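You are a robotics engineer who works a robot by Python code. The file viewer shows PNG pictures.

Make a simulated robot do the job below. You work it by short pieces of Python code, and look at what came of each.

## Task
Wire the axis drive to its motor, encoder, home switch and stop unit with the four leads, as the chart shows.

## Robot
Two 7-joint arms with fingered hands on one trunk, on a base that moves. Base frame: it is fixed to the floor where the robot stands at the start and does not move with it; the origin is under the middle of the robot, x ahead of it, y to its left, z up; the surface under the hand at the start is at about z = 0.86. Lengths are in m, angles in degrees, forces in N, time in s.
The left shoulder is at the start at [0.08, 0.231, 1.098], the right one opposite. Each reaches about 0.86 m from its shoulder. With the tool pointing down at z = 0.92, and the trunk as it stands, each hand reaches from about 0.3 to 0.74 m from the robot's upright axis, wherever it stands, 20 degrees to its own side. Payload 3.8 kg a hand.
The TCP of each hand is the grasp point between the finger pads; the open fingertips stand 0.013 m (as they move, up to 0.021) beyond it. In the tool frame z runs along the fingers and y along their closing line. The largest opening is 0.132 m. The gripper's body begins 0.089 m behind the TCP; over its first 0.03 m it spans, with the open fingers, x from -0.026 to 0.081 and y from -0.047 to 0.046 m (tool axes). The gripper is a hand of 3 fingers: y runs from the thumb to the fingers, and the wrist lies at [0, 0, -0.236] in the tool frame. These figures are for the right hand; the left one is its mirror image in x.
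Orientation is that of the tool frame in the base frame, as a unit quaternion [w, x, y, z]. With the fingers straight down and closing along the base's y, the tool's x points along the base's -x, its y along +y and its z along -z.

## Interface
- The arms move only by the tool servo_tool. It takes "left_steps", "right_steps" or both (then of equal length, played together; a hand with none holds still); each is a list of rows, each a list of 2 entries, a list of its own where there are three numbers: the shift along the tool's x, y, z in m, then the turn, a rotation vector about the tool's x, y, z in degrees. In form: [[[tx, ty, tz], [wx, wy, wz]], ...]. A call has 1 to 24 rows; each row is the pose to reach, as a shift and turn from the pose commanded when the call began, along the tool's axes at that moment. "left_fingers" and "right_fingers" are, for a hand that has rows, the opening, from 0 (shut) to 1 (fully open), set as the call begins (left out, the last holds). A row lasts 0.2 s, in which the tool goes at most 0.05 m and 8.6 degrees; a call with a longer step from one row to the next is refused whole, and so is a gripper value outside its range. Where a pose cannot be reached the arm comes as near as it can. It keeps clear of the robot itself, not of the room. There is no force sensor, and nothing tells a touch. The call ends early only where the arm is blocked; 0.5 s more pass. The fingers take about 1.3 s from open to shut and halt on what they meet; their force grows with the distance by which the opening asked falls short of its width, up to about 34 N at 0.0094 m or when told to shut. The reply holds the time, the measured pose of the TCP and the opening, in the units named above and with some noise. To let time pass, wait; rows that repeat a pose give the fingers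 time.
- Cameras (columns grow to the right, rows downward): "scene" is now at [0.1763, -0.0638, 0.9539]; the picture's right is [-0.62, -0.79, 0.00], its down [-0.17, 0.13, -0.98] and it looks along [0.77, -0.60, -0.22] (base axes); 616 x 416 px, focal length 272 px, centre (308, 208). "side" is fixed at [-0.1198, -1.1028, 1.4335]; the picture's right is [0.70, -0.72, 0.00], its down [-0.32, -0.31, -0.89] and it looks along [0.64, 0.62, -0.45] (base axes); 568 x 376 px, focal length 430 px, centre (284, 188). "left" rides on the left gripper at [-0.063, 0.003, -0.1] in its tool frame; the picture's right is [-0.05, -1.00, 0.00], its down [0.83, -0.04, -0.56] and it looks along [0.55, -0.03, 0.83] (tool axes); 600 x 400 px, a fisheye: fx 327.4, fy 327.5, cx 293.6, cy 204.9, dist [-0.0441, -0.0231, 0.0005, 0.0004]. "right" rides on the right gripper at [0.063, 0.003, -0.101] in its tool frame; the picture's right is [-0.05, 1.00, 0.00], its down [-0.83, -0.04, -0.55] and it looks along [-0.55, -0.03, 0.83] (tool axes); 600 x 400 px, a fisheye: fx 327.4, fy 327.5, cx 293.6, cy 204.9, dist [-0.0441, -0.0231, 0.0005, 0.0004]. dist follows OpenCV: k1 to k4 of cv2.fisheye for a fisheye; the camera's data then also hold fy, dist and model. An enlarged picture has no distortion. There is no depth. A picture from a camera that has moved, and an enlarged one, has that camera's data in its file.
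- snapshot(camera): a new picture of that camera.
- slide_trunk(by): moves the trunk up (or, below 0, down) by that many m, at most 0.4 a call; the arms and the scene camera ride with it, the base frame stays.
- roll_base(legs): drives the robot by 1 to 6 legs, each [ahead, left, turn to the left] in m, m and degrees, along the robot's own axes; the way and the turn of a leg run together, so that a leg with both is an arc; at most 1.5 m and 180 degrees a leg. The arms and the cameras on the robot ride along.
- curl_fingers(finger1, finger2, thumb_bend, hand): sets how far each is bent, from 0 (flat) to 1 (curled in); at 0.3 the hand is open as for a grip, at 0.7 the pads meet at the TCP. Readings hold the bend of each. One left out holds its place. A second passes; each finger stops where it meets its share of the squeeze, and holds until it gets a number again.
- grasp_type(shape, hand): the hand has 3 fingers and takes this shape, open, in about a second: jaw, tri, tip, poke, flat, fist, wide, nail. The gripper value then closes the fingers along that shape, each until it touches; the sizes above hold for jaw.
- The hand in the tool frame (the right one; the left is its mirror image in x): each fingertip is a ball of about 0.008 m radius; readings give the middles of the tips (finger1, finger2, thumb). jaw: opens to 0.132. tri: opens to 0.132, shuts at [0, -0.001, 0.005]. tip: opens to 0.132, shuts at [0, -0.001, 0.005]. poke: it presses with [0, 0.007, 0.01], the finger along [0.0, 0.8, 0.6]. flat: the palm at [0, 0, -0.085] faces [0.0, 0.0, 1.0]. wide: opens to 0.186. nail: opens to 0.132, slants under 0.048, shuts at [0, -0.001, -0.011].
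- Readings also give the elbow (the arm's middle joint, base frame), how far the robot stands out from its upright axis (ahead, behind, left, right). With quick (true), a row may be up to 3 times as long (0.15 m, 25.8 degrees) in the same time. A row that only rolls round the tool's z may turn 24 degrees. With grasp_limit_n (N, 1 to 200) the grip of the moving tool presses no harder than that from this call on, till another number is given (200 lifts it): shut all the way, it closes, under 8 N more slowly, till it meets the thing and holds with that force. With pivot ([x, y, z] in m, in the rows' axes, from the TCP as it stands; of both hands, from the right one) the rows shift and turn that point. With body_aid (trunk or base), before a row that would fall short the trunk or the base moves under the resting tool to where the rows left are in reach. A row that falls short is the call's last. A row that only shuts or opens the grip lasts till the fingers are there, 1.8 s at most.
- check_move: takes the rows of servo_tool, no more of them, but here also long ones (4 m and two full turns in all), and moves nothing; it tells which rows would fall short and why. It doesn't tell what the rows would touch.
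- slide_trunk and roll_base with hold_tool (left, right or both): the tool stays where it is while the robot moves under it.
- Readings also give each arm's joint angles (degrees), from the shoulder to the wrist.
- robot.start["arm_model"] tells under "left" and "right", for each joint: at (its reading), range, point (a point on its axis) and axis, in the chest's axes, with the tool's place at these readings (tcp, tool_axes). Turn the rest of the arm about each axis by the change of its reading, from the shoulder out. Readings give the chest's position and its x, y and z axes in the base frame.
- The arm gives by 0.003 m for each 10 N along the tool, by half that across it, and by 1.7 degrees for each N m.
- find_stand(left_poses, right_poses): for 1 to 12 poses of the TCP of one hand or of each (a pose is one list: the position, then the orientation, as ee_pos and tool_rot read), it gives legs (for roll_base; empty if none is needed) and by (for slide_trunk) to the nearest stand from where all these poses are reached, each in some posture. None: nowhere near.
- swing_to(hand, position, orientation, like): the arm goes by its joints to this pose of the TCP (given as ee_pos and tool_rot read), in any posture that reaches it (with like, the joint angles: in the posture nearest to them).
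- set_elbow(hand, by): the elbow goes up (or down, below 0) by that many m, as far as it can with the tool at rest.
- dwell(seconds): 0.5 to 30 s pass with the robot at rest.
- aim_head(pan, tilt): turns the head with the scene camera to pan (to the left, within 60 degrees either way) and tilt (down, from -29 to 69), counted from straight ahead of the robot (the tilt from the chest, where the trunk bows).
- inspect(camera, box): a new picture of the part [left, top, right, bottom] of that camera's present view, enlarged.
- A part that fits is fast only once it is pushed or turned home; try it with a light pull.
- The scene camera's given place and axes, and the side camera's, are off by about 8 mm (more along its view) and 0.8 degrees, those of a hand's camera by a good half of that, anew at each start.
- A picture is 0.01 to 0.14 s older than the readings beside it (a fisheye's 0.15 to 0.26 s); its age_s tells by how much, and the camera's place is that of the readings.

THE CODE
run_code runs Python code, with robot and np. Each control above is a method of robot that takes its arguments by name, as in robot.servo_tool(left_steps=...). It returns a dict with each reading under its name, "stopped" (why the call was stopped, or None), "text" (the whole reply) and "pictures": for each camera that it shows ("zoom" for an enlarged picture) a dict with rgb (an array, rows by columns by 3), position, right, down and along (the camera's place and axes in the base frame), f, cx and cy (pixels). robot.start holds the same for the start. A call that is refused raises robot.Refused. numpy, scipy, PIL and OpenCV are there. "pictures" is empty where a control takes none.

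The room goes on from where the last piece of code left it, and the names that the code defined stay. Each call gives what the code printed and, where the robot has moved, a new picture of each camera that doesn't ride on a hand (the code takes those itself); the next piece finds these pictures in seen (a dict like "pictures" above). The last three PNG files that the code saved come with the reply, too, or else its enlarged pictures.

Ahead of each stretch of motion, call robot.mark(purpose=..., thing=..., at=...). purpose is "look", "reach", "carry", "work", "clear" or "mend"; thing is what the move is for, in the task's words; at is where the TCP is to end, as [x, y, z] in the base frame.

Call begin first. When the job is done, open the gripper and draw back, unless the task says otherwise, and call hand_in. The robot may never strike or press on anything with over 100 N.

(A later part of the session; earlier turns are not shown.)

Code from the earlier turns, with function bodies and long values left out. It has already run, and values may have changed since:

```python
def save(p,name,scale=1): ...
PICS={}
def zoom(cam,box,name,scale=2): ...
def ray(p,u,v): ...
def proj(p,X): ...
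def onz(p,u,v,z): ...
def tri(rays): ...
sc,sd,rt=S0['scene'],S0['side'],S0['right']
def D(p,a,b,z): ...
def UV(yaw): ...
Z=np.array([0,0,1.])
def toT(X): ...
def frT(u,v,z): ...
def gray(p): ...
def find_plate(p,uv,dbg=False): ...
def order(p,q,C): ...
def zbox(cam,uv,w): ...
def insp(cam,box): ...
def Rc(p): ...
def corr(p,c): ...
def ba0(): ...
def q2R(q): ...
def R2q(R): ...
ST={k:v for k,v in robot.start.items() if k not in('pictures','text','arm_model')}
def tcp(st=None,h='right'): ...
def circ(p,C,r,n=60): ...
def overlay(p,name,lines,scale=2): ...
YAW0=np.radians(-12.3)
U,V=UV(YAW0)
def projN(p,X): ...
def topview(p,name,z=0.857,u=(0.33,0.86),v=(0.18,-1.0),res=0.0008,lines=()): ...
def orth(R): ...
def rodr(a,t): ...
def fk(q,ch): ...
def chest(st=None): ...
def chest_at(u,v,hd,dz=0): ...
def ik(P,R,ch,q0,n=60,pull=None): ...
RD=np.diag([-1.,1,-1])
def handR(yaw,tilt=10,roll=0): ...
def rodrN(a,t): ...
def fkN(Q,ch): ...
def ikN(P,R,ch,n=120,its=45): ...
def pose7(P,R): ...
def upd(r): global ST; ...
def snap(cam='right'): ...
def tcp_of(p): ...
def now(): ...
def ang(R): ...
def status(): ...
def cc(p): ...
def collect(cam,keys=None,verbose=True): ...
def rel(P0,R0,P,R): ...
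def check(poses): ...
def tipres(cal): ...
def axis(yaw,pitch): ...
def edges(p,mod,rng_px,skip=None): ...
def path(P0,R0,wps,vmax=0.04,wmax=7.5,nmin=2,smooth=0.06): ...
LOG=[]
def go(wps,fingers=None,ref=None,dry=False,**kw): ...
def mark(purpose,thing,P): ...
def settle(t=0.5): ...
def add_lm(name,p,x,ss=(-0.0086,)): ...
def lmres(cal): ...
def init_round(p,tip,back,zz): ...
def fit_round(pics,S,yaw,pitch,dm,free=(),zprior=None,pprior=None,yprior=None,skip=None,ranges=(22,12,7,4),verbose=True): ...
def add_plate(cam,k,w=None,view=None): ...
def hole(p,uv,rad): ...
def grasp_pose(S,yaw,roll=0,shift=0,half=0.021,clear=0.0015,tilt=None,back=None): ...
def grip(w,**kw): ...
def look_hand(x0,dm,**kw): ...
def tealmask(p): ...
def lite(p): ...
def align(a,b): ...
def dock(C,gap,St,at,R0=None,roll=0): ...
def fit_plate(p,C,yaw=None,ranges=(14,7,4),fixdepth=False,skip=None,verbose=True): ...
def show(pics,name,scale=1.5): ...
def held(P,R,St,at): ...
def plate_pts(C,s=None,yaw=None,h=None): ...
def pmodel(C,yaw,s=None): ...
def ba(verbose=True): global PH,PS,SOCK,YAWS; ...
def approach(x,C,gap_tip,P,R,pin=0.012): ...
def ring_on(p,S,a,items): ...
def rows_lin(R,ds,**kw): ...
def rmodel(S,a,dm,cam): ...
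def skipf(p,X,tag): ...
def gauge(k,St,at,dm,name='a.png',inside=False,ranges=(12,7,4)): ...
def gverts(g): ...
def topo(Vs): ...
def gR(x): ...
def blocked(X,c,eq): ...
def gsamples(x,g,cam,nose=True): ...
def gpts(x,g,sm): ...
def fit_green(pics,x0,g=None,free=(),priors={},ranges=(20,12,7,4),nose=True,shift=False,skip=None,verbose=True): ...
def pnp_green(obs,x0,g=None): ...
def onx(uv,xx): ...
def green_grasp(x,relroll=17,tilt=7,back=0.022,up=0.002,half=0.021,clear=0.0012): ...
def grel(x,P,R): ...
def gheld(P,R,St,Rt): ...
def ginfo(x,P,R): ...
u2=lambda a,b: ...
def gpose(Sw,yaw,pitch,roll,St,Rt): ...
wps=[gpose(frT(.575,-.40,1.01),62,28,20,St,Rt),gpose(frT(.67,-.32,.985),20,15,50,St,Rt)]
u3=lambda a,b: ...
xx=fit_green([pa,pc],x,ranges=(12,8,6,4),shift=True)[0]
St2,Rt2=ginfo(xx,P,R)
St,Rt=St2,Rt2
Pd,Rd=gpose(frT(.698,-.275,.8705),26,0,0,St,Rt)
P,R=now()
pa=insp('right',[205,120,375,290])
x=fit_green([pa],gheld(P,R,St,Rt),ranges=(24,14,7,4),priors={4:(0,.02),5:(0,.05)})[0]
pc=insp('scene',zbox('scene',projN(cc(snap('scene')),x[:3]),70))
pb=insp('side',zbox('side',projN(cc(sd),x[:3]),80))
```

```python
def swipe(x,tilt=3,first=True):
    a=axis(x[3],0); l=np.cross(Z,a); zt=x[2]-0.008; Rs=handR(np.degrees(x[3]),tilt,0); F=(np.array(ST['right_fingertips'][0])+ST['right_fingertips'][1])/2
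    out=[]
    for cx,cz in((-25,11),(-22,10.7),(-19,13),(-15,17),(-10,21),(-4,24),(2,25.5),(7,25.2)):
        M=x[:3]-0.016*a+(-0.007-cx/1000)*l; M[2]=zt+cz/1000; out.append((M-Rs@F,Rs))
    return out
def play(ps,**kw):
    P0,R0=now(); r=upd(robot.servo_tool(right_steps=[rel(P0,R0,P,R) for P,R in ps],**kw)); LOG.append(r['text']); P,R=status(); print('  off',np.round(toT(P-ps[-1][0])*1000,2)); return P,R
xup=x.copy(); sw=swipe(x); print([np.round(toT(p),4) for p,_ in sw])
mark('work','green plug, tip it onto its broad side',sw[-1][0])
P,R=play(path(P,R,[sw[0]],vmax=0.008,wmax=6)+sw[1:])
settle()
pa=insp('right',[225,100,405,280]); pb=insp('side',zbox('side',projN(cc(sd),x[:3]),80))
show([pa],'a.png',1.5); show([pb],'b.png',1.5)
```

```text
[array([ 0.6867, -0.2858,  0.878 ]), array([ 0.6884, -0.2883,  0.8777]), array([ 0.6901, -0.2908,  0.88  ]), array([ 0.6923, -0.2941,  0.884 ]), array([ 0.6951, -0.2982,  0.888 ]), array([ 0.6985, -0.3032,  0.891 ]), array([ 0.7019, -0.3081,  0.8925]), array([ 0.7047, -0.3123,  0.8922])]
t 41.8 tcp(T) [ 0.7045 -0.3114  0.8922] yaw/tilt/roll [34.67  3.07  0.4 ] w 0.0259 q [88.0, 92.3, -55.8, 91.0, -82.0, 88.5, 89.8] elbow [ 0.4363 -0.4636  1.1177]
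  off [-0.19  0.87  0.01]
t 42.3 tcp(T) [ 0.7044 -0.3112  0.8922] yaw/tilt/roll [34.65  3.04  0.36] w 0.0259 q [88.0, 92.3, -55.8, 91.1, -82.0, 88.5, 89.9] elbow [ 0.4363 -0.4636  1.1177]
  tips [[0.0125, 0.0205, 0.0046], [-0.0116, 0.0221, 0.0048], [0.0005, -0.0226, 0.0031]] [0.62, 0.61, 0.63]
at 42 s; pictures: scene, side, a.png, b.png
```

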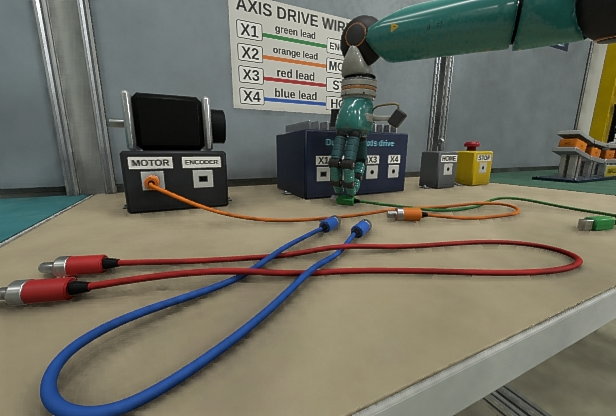

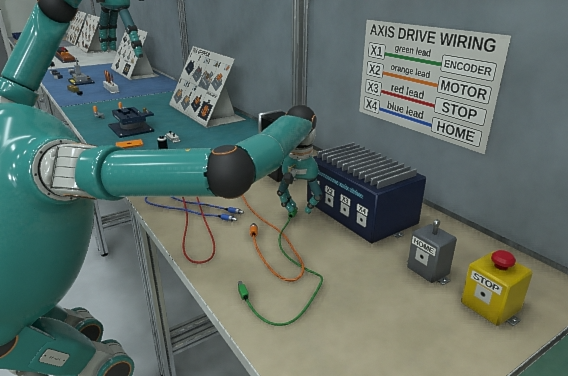

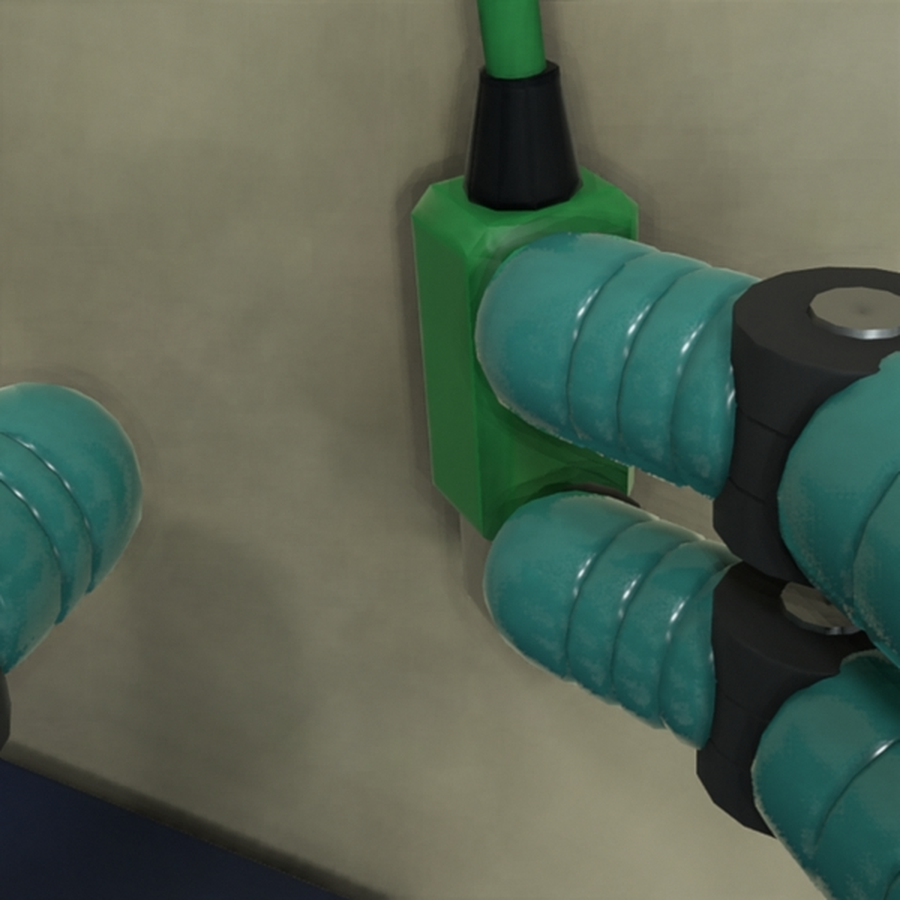

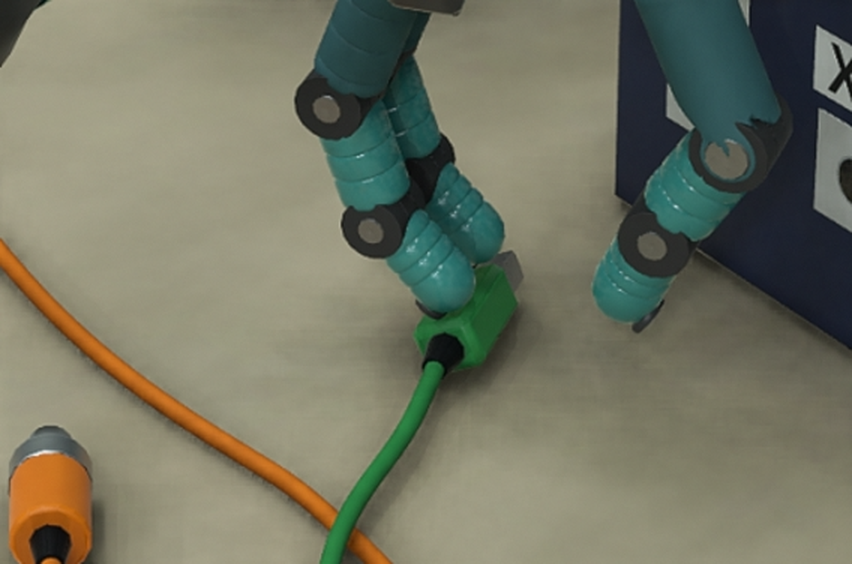

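```python
P,R=now(); u4=lambda a,b:(a/1.5,b/1.5)
x=pnp_green([(pa,(-.030,-.005,.008),u4(412,213)),(pa,(-.002,-.005,.008),u4(433,484)),(pa,(-.002,.005,.008),u4(482,534)),(pa,(-.030,.005,.008),u4(464,256)),(pa,(-.030,.005,-.008),u4(638,203)),(pa,(-.032,0,0),u4(524,175))],np.r_[xup[:3]+0.012*U-0.012*V,xup[3],0,1.2])
x=fit_green([pa],x,ranges=(12,8,6,4))[0]
pc=insp('scene',zbox('scene',projN(cc(snap('scene')),x[:3]),70))
xx=fit_green([pa,pb,pc],x,ranges=(10,8,6,4),shift=True)[0]
for t in ST['right_fingertips']: print(gR(x).T@(P+R@np.array(t)-x[:3]))
show([pa],'a.png',1.5); show([pc,pb],'b.png',1.5)
```

```text
pnp [ 0.7056 -0.2857  0.8722] [38.018   0.1664 67.0405] [-1.1 -2.4  0.2 -1.4  0.5  1.3  0.7 -1.7  0.8 -1.2 -1.1  5.2  0.2  0.  -0.1]
S(T) [ 0.7064 -0.2852  0.871 ] yaw 37.79 pitch 0.97 roll 66.66 {} [] med 0.07 n 33 sig [0.22 0.13 0.35] [0.17 0.76 1.04]
S(T) [ 0.7061 -0.2854  0.8714] yaw 37.91 pitch -0.17 roll 66.86 {} [-2.8 -3.4  4.  -7.4] med 0.35 n 133 sig [0.2  0.11 0.44] [0.17 0.21 0.79]
[-0.0284  0.0159  0.0049]
[-0.0042  0.0166  0.0049]
[-0.0188  0.0001  0.0457]
at 42 s; pictures: a.png, b.png
```

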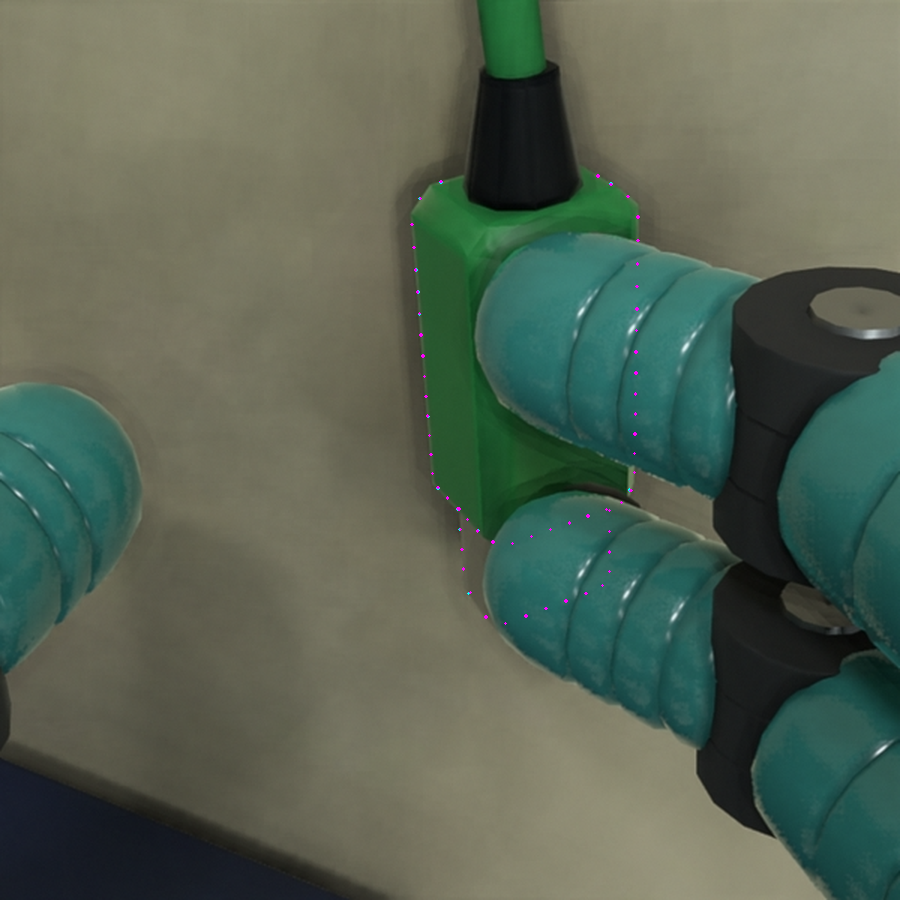

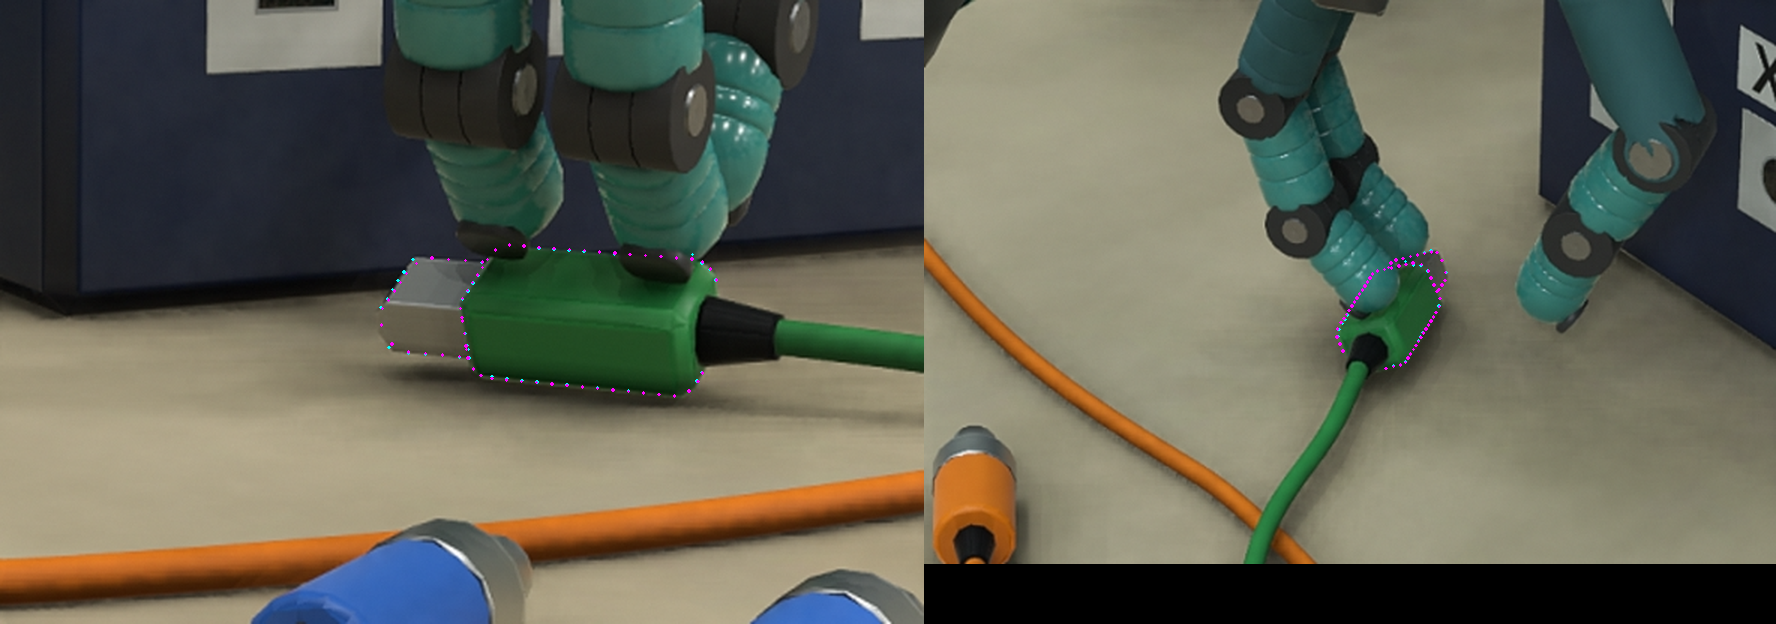

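```python
rt_=-np.cross(Z,axis(x[3],0)); x67=x.copy()
mark('work','green plug, tip it onto its broad side',P+0.011*rt_+0.004*Z)
rows_lin(R,[a*rt_/1000+b*Z/1000 for a,b in((3,-0.8),(7,-2.3),(11,-4.0),(12,-4.2),(12,0),(12,4))])
settle()
P,R=now()
pa=insp('right',[225,100,405,280]); pb=insp('side',zbox('side',projN(cc(sd),x[:3]),80)); pc=insp('scene',zbox('scene',projN(cc(snap('scene')),x[:3]),70))
show([pa],'a.png',1.3); show([pc,pb],'b.png',1.5)
```

```text
t 43.8 tcp(T) [ 0.7114 -0.321   0.8948] yaw/tilt/roll [34.53  3.02  0.36] w 0.0259 q [88.2, 91.9, -55.6, 88.3, -82.2, 89.3, 87.5] elbow [ 0.4348 -0.4616  1.1137]
  asked (mm,T) [ 7.35 -9.48  4.  ] went [ 6.96 -9.81  2.67] tips [[0.0125, 0.0205, 0.0046], [-0.0116, 0.0221, 0.0048], [0.0005, -0.0226, 0.0031]]
t 44.3 tcp(T) [ 0.7115 -0.321   0.8948] yaw/tilt/roll [34.53  3.01  0.34] w 0.0259 q [88.2, 91.9, -55.6, 88.3, -82.2, 89.3, 87.5] elbow [ 0.4348 -0.4616  1.1137]
  tips [[0.0125, 0.0205, 0.0046], [-0.0116, 0.0221, 0.0048], [0.0005, -0.0226, 0.0031]] [0.62, 0.61, 0.63]
at 44 s; pictures: scene, side, a.png, b.png
```

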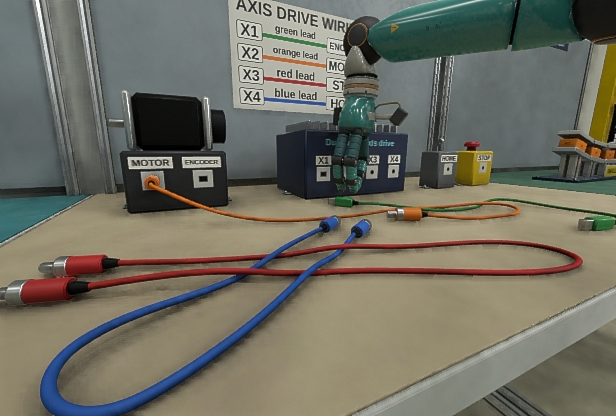

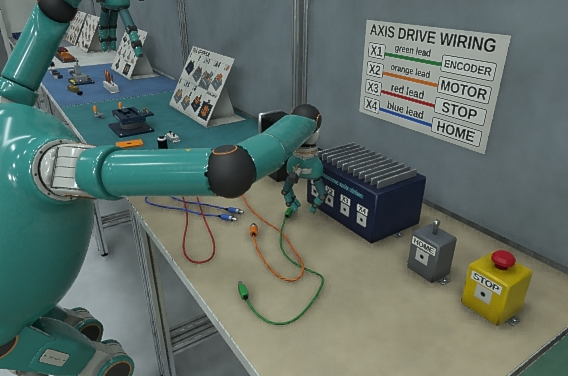

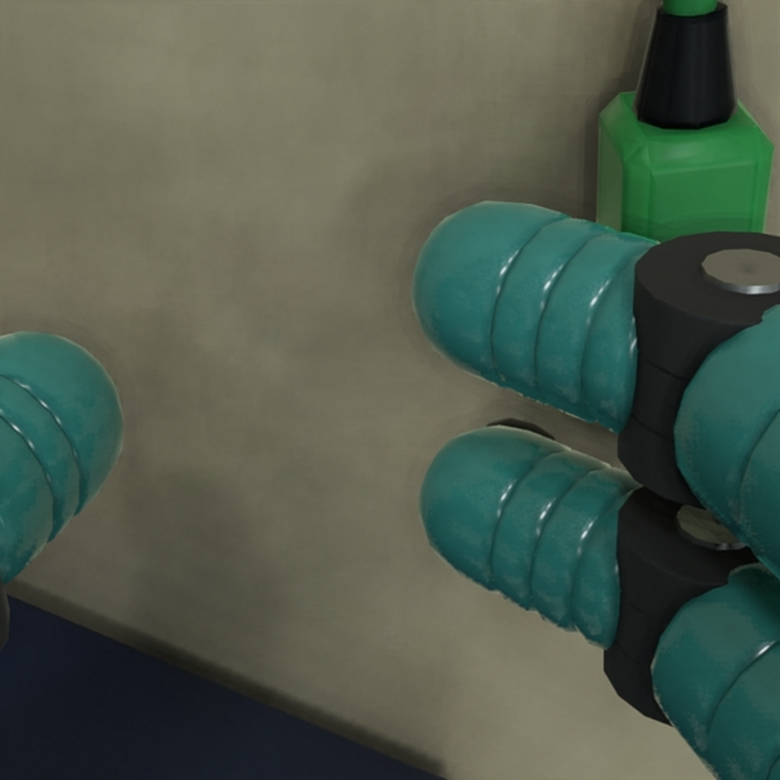

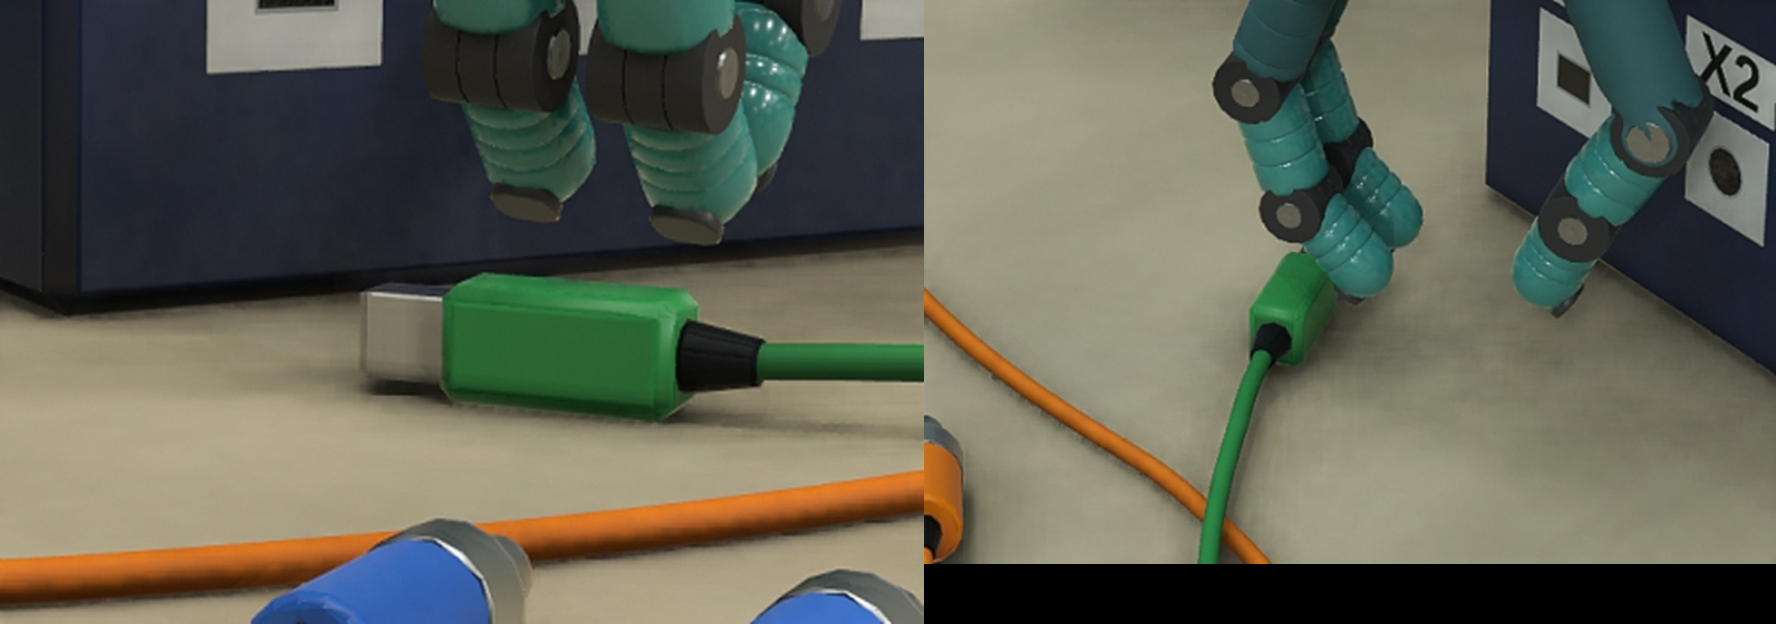

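```python
def curl(f1,f2,th):
    r=upd(robot.curl_fingers(finger1=f1,finger2=f2,thumb_bend=th,hand='right')); LOG.append(r['text']); P,R=status(); print('  tips',ST['right_fingertips'],ST['right_bend']); return P,R
mark('mend','green plug, shape an off-centre pinch',P)
P,R=curl(0.8,0.8,0.5)
pb=insp('side',zbox('side',projN(cc(sd),P+0.02*Z),110)); save(pb,'b.png',2); PICS['s_curl']=pb
save(snap(),'a.png',2)
```

```text
t 45.2 tcp(T) [ 0.7115 -0.3211  0.8947] yaw/tilt/roll [34.52  3.    0.34] w 0.0233 q [88.2, 91.9, -55.6, 88.3, -82.2, 89.3, 87.5] elbow [ 0.4348 -0.4616  1.1137]
  tips [[0.0122, -0.0084, -0.008], [-0.0119, -0.0085, -0.0082], [-0.0002, -0.0424, 0.0037]] [0.8, 0.8, 0.5]
at 45 s; pictures: scene, side, b.png, a.png
```

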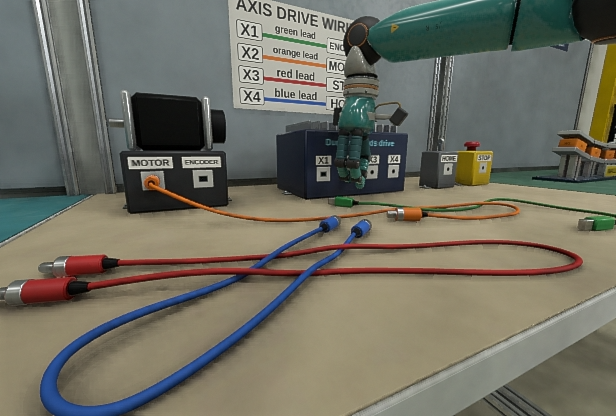

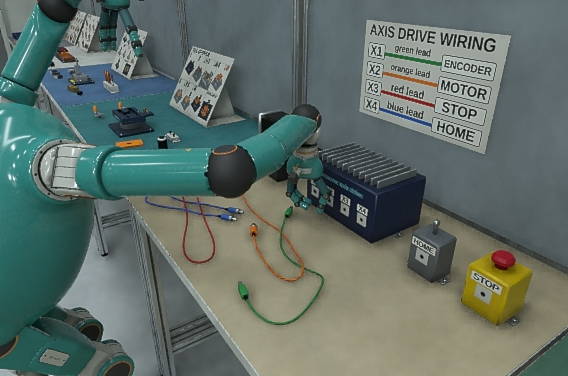

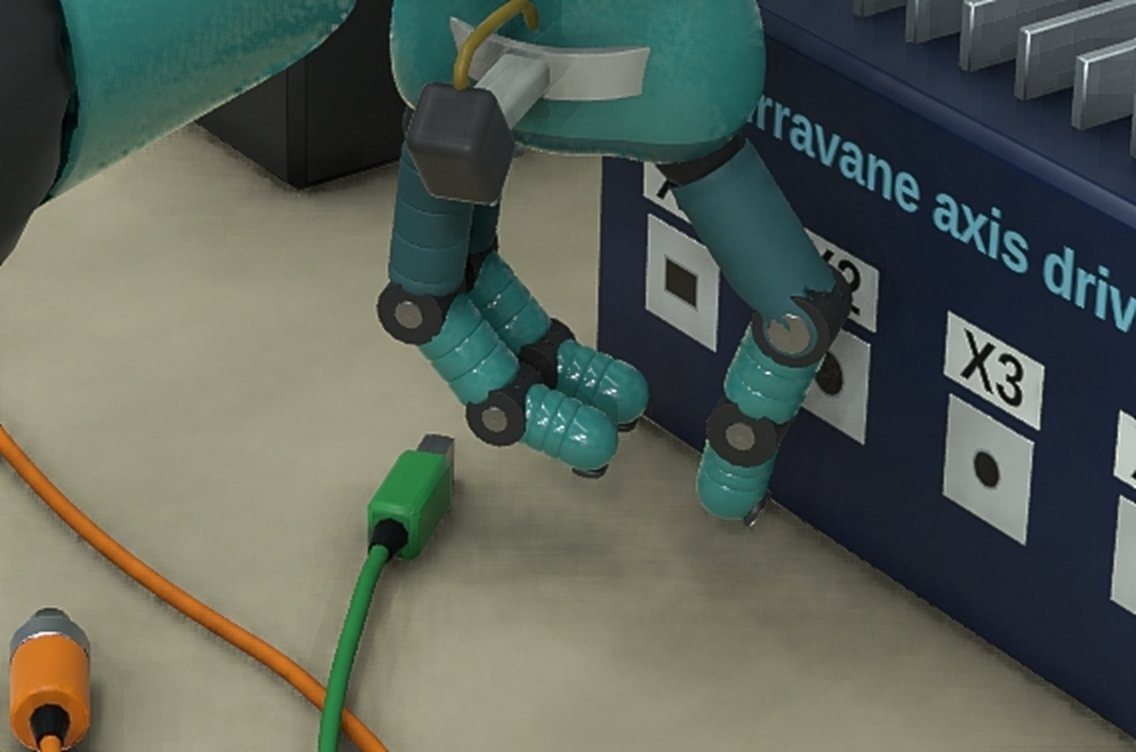

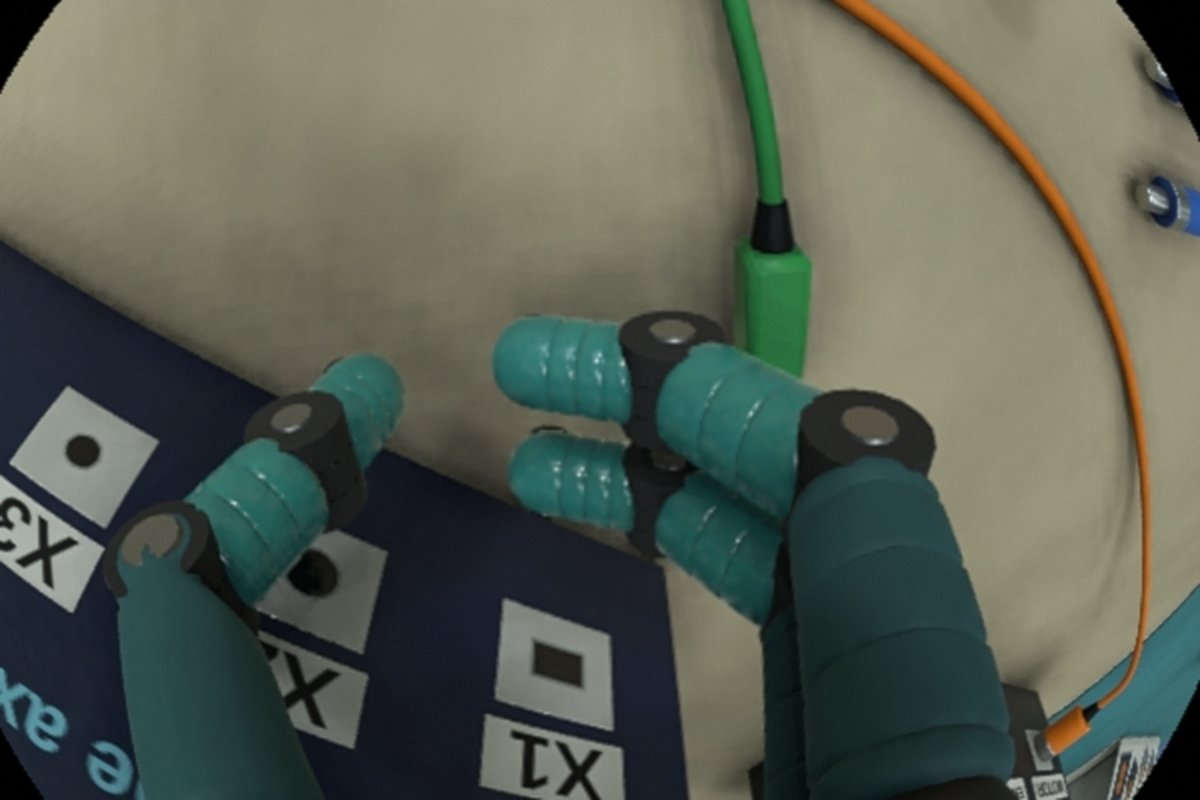

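```python
P,R=now(); ph=cc(snap())
def onx_h(uv,xx):
    o,d=ray(ph,uv[0]/2,uv[1]/2); o=R.T@(o-P); d=R.T@d; return o+d*(xx-o[0])/d[0]
pcc=cc(PICS['s_curl'])
for nm,uv,us in(('finger hub',(672,332),(494,419)),('finger knuckle',(869,425),(407,314)),('thumb hub',(291,418),(739,440)),('thumb knuckle',(148,539),(789,333))):
    X,e=tri([ray(ph,uv[0]/2,uv[1]/2),ray(pcc,us[0]/2,us[1]/2)]); print(nm,R.T@(X-P),np.round(e,4))
pa=insp('right',[320,80,450,210]); pb=insp('side',zbox('side',projN(cc(sd),xup[:3]),80)); pc=insp('scene',zbox('scene',projN(cc(snap('scene')),xup[:3]),70))
x=fit_green([pa,pb,pc],xup,ranges=(24,14,8,4),priors={4:(0,.01),5:(0,.02)},shift=True)[0]
show([pa,pb,pc],'a.png',1)
```

```text
finger hub [ 0.0209  0.0145 -0.0177] [0.0007 0.0007]
finger knuckle [ 0.0223  0.0354 -0.0439] [0.0004 0.0004]
thumb hub [ 0.0101 -0.0457 -0.0186] [0.0002 0.0002]
thumb knuckle [ 0.0117 -0.0573 -0.051 ] [0.0007 0.0007]
S(T) [ 0.7019 -0.2719  0.8707] yaw 38.23 pitch -0.18 roll 0.73 {} [-1.5  7.5 35.8 -1.9] med 0.22 n 155 sig [0.27 0.39 1.09] [0.23 0.17 0.48]
at 45 s; pictures: a.png
```

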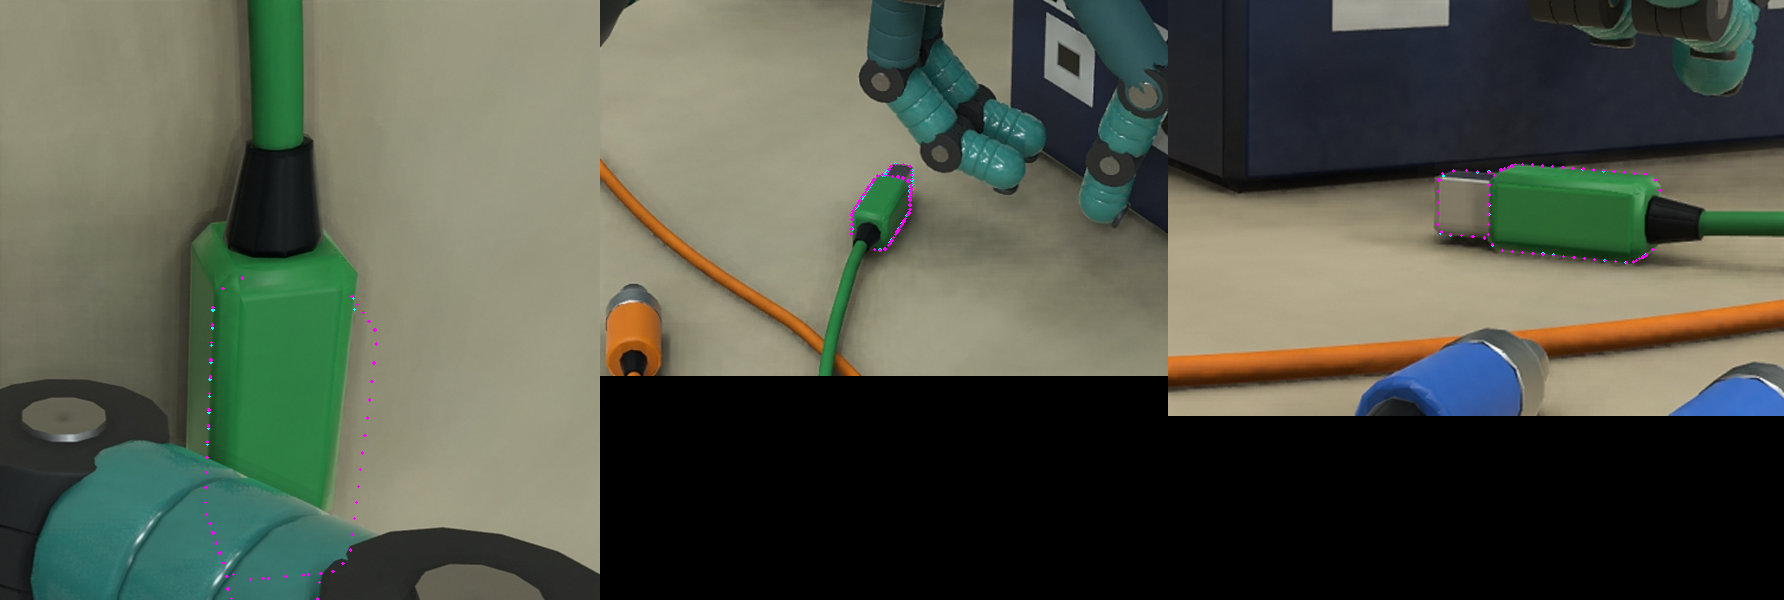

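```python
x=fit_green([pb,pc],np.r_[frT(.6965,-.2715,.8712),np.radians(38),0,0],ranges=(20,12,8,4),priors={4:(0,.01),5:(0,.02)})[0]
x=fit_green([pa],x,ranges=(14,8,4),priors={2:(.8702,.0003),3:(x[3],.01),4:(0,.01),5:(0,.02)})[0]
def off_grasp(x,roll=-17,tilt=6,back=0.021,gap=0.0015,hz=0.0108):
    """off-centre pinch: the two fingers' tips `gap` from the plug's left face, their mean `hz` over the table"""
    a=axis(x[3],0); l=np.cross(Z,a); R=rodr(Z,x[3]+YAW0)@rodr(np.array([0,1.,0]),np.radians(-tilt))@rodr(np.array([1.,0,0]),np.radians(roll))@RD
    F=(np.array(ST['right_fingertips'][0])+ST['right_fingertips'][1])/2; M=x[:3]-back*a+(0.015+gap)*l; M[2]=x[2]-0.008+hz
    return M-R@F,R
Pg,Rg=off_grasp(x); print(toT(Pg),ang(Rg),[toT(Pg+Rg@np.array(t)) for t in ST['right_fingertips']])
mark('reach','green lead, first plug',Pg)
P,R=now()
go([(P+0.006*Z+0.3*(Pg-P)*[1,1,0],R),(Pg+0.022*Z,Rg)],vmax=0.02,wmax=6)
settle(); P,R=now()
pa=insp('right',[175,110,335,270]); x=fit_green([pa],x,ranges=(20,12,7,4),priors={4:(0,.005),5:(0,.01)})[0]
show([pa],'a.png',1.5)
```

```text
S(T) [ 0.6974 -0.2774  0.8714] yaw 38.22 pitch -0.23 roll 1.15 {} [] med 0.34 n 140 sig [0.09 0.09 0.05] [0.33 0.17 0.51]
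S(T) [ 0.6984 -0.2776  0.87  ] yaw 38.28 pitch 0.39 roll 1.09 {} [] med 0.23 n 69 sig [0.12 0.14 0.29] [0.21 0.51 0.39]
[ 0.6691 -0.2725  0.8626] [ 36.4495   6.272  -16.9041] [array([ 0.6623, -0.2851,  0.8714]), array([ 0.6811, -0.2703,  0.8742]), array([ 0.6943, -0.3056,  0.8715])]
t 46.7 tcp(T) [ 0.669  -0.2732  0.8837] yaw/tilt/roll [ 36.41   6.3  -16.96] w 0.0161 q [87.5, 94.2, -56.2, 116.6, -100.0, 87.5, 111.6] elbow [ 0.4251 -0.4699  1.1201]
  off target (mm, T) [-0.09 -0.78 -0.96] deg [-0.04 -0.04 -0.03] tips [[0.0122, -0.0084, -0.008], [-0.0119, -0.0085, -0.0082], [-0.0006, -0.0357, 0.0029]]
t 47.2 tcp(T) [ 0.6692 -0.2734  0.8839] yaw/tilt/roll [ 36.44   6.27 -16.86] w 0.0153 q [87.5, 94.2, -56.2, 116.5, -99.9, 87.5, 111.4] elbow [ 0.4251 -0.4699  1.1201]
  tips [[0.0122, -0.0084, -0.008], [-0.0119, -0.0085, -0.0082], [0.0003, -0.0338, 0.0015]] [0.8, 0.8, 0.42]
S(T) [ 0.6982 -0.2782  0.8682] yaw 38.68 pitch 0.17 roll -0.04 {} [] med 0.20 n 57 sig [0.23 0.07 0.21] [0.22 0.26 0.47]
at 47 s; pictures: scene, side, a.png
```

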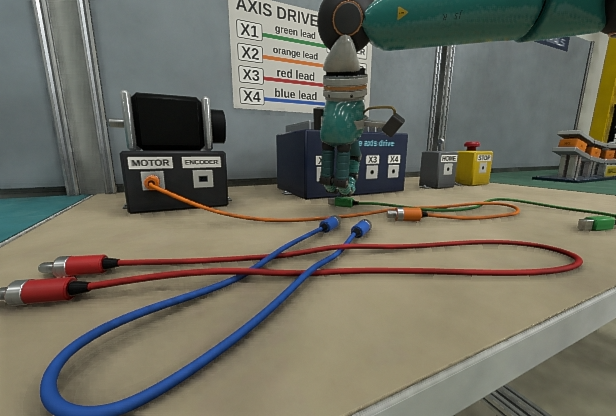

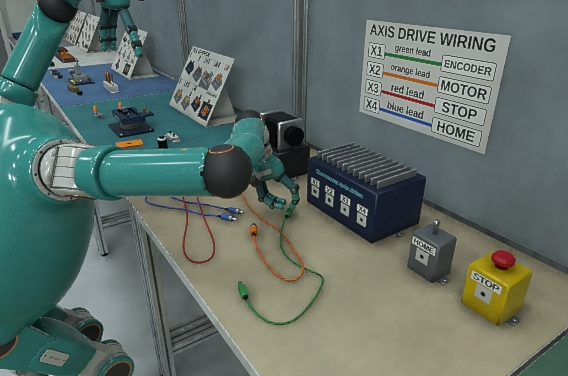

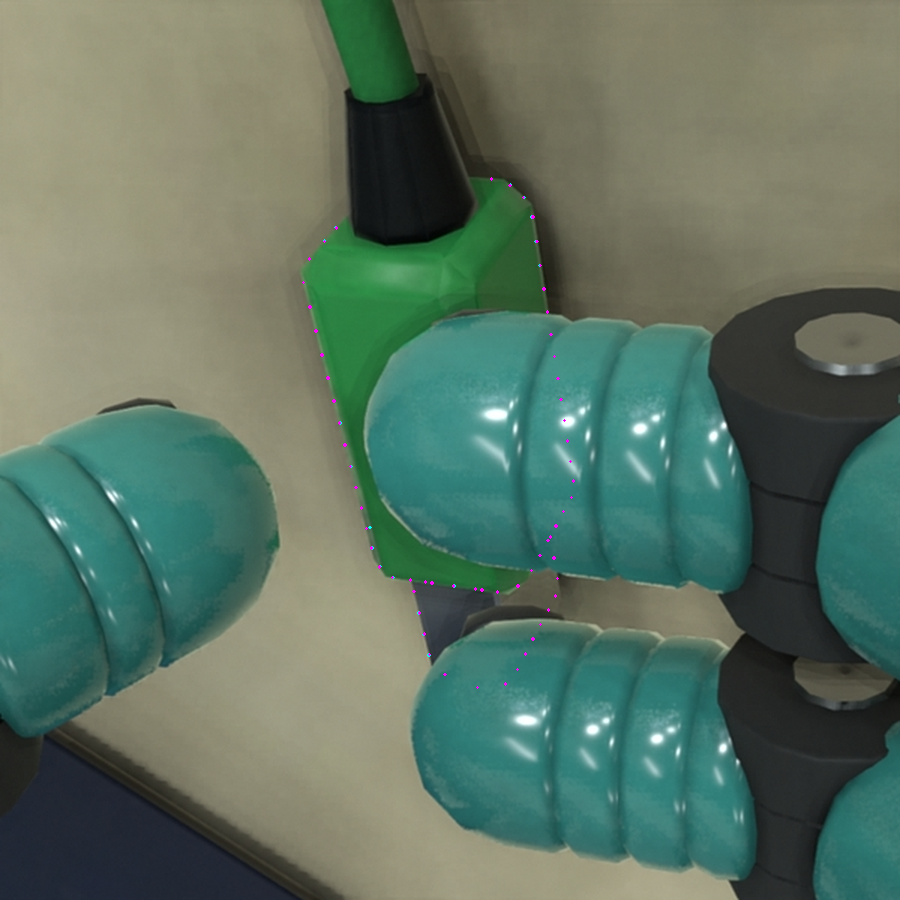

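```python
print(LOG[-2]); print(LOG[-1])
pb=insp('side',zbox('side',projN(cc(sd),P+0.02*Z+0.02*U-0.02*V),110)); save(pb,'b.png',2)
save(snap(),'a.png',2)
```

```text
clock: 45.2
left_ee_pos: [0.3969, -0.0728, 1.2704]
left_tool_rot: [0.0, 0.0, 1.0, 0.0]
left_gripper_width: 0.1318
left_shape: jaw
left_bend: [0.3, 0.3, 0.3]
left_fingertips: [[-0.0114, 0.074, 0.0056], [0.0122, 0.0738, 0.005], [0.0005, -0.0752, 0.004]]
left_joint angles: [169.4, 34.8, -73.2, 69.1, -40.0, 115.2, -2.8]
left_elbow: [0.3658, 0.1854, 1.3618]
right_ee_pos: [0.627, -0.4659, 0.8943]
right_tool_rot: [0.025, -0.194, 0.981, 0.008]
right_gripper_width: 0.0233
right_shape: fingers
right_bend: [0.8, 0.8, 0.5]
right_fingertips: [[0.0122, -0.0084, -0.008], [-0.0119, -0.0085, -0.0082], [-0.0002, -0.0424, 0.0037]]
right_joint angles: [88.2, 91.9, -55.6, 88.3, -82.2, 89.3, 87.5]
right_elbow: [0.3265, -0.5436, 1.1137]
trunk travel left (down, up): [-0.375, 0.107]
robot x, y, heading: [0.0934, -0.0235, 0.1]
stands out: [0.569, 0.28, 0.29, 0.589]
chest position: [0.1388, -0.0213, 1.0742]
chest axes: [[0.8926, 0.0, -0.4508], [0.0, 1.0, 0.0], [0.4508, 0.0, 0.8926]]
head pan, tilt: [-38.1, 12.4]
clock: 46.7
left_ee_pos: [0.3969, -0.0729, 1.2704]
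left_tool_rot: [0.0, 0.0, 1.0, 0.0]
left_gripper_width: 0.1318
left_shape: jaw
left_bend: [0.3, 0.3, 0.3]
left_fingertips: [[-0.0114, 0.074, 0.0056], [0.0122, 0.0738, 0.005], [0.0005, -0.0752, 0.004]]
left_joint angles: [169.4, 34.8, -73.2, 69.1, -40.0, 115.2, -2.8]
left_elbow: [0.3658, 0.1854, 1.3618]
right_ee_pos: [0.5967, -0.408, 0.8845]
right_tool_rot: [0.085, -0.214, 0.964, -0.133]
right_gripper_width: 0.0161
right_shape: fingers
right_bend: [0.8, 0.8, 0.41]
right_fingertips: [[0.0122, -0.0084, -0.008], [-0.0119, -0.0085, -0.0082], [-0.0006, -0.0357, 0.0029]]
right_joint angles: [87.5, 94.2, -56.2, 116.6, -100.0, 87.5, 111.6]
right_elbow: [0.3152, -0.5497, 1.1201]
right joints allow a turn about the tool's z of: [60.0, -280.0]
trunk travel left (down, up): [-0.375, 0.107]
robot x, y, heading: [0.0934, -0.0235, 0.1]
stands out: [0.53, 0.28, 0.29, 0.601]
chest position: [0.1388, -0.0213, 1.0742]
chest axes: [[0.8926, 0.0, -0.4508], [0.0, 1.0, 0.0], [0.4508, 0.0, 0.8926]]
head pan, tilt: [-38.1, 12.4]
at 47 s; pictures: b.png, a.png
```

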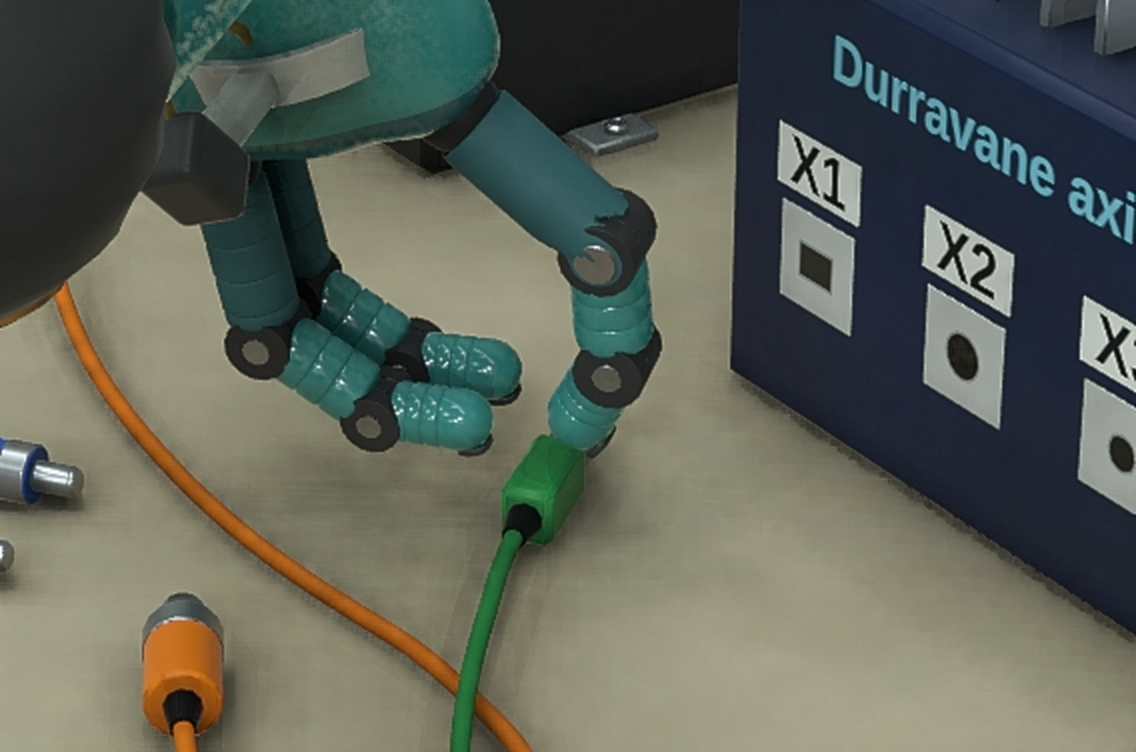

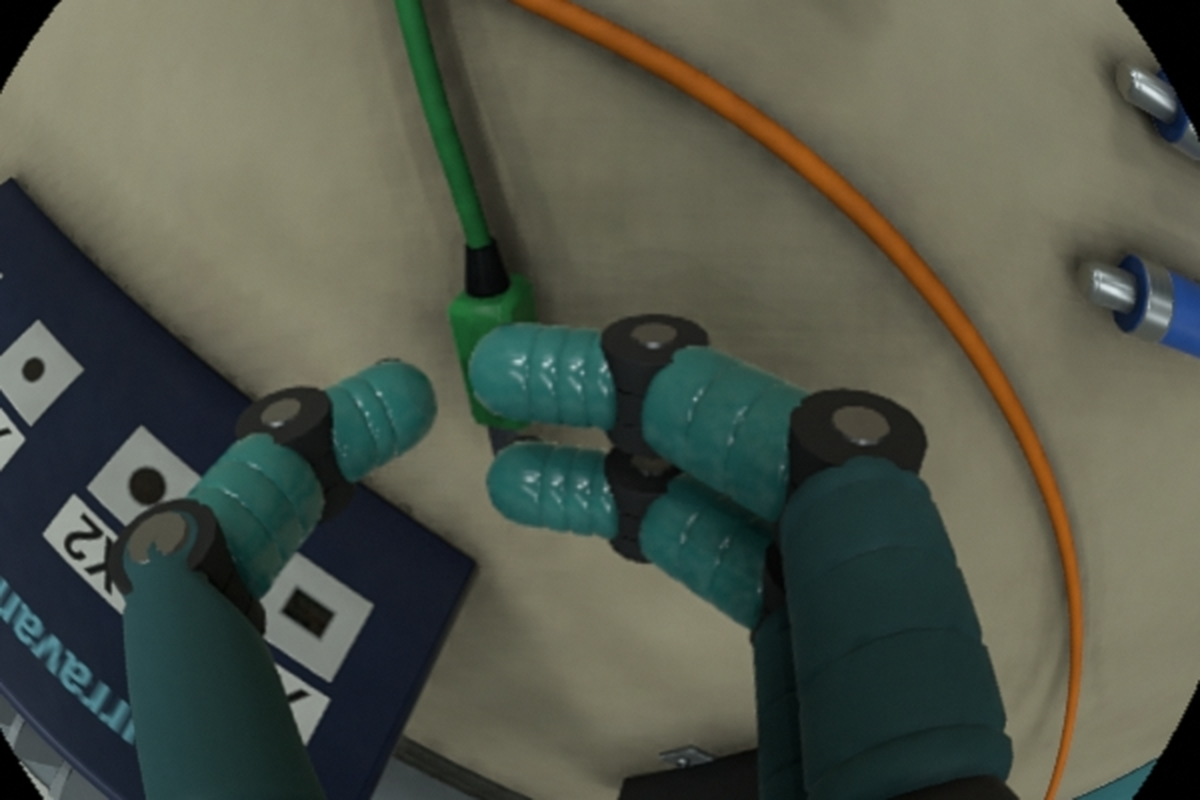

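```python
mark('mend','green plug, reopen the thumb',P)
r=upd(robot.curl_fingers(thumb_bend=0.47,hand='right')); print(ST['clock'],ST['right_fingertips'],ST['right_bend'],ST['right_gripper_width'])
settle(0.8)
pb=insp('side',zbox('side',projN(cc(sd),P+0.02*Z+0.02*U-0.02*V),110)); save(pb,'b.png',1.6)
```

```text
48.0 [[0.0122, -0.0084, -0.008], [-0.0119, -0.0085, -0.0082], [0.0004, -0.0385, 0.0011]] [0.8, 0.8, 0.42] 0.0196
t 48.8 tcp(T) [ 0.6693 -0.2733  0.8839] yaw/tilt/roll [ 36.44   6.26 -16.85] w 0.0196 q [87.5, 94.2, -56.2, 116.5, -99.9, 87.5, 111.4] elbow [ 0.4251 -0.4699  1.1201]
  tips [[0.0122, -0.0084, -0.008], [-0.0119, -0.0085, -0.0082], [0.0004, -0.0385, 0.0011]] [0.8, 0.8, 0.42]
at 49 s; pictures: scene, side, b.png
```

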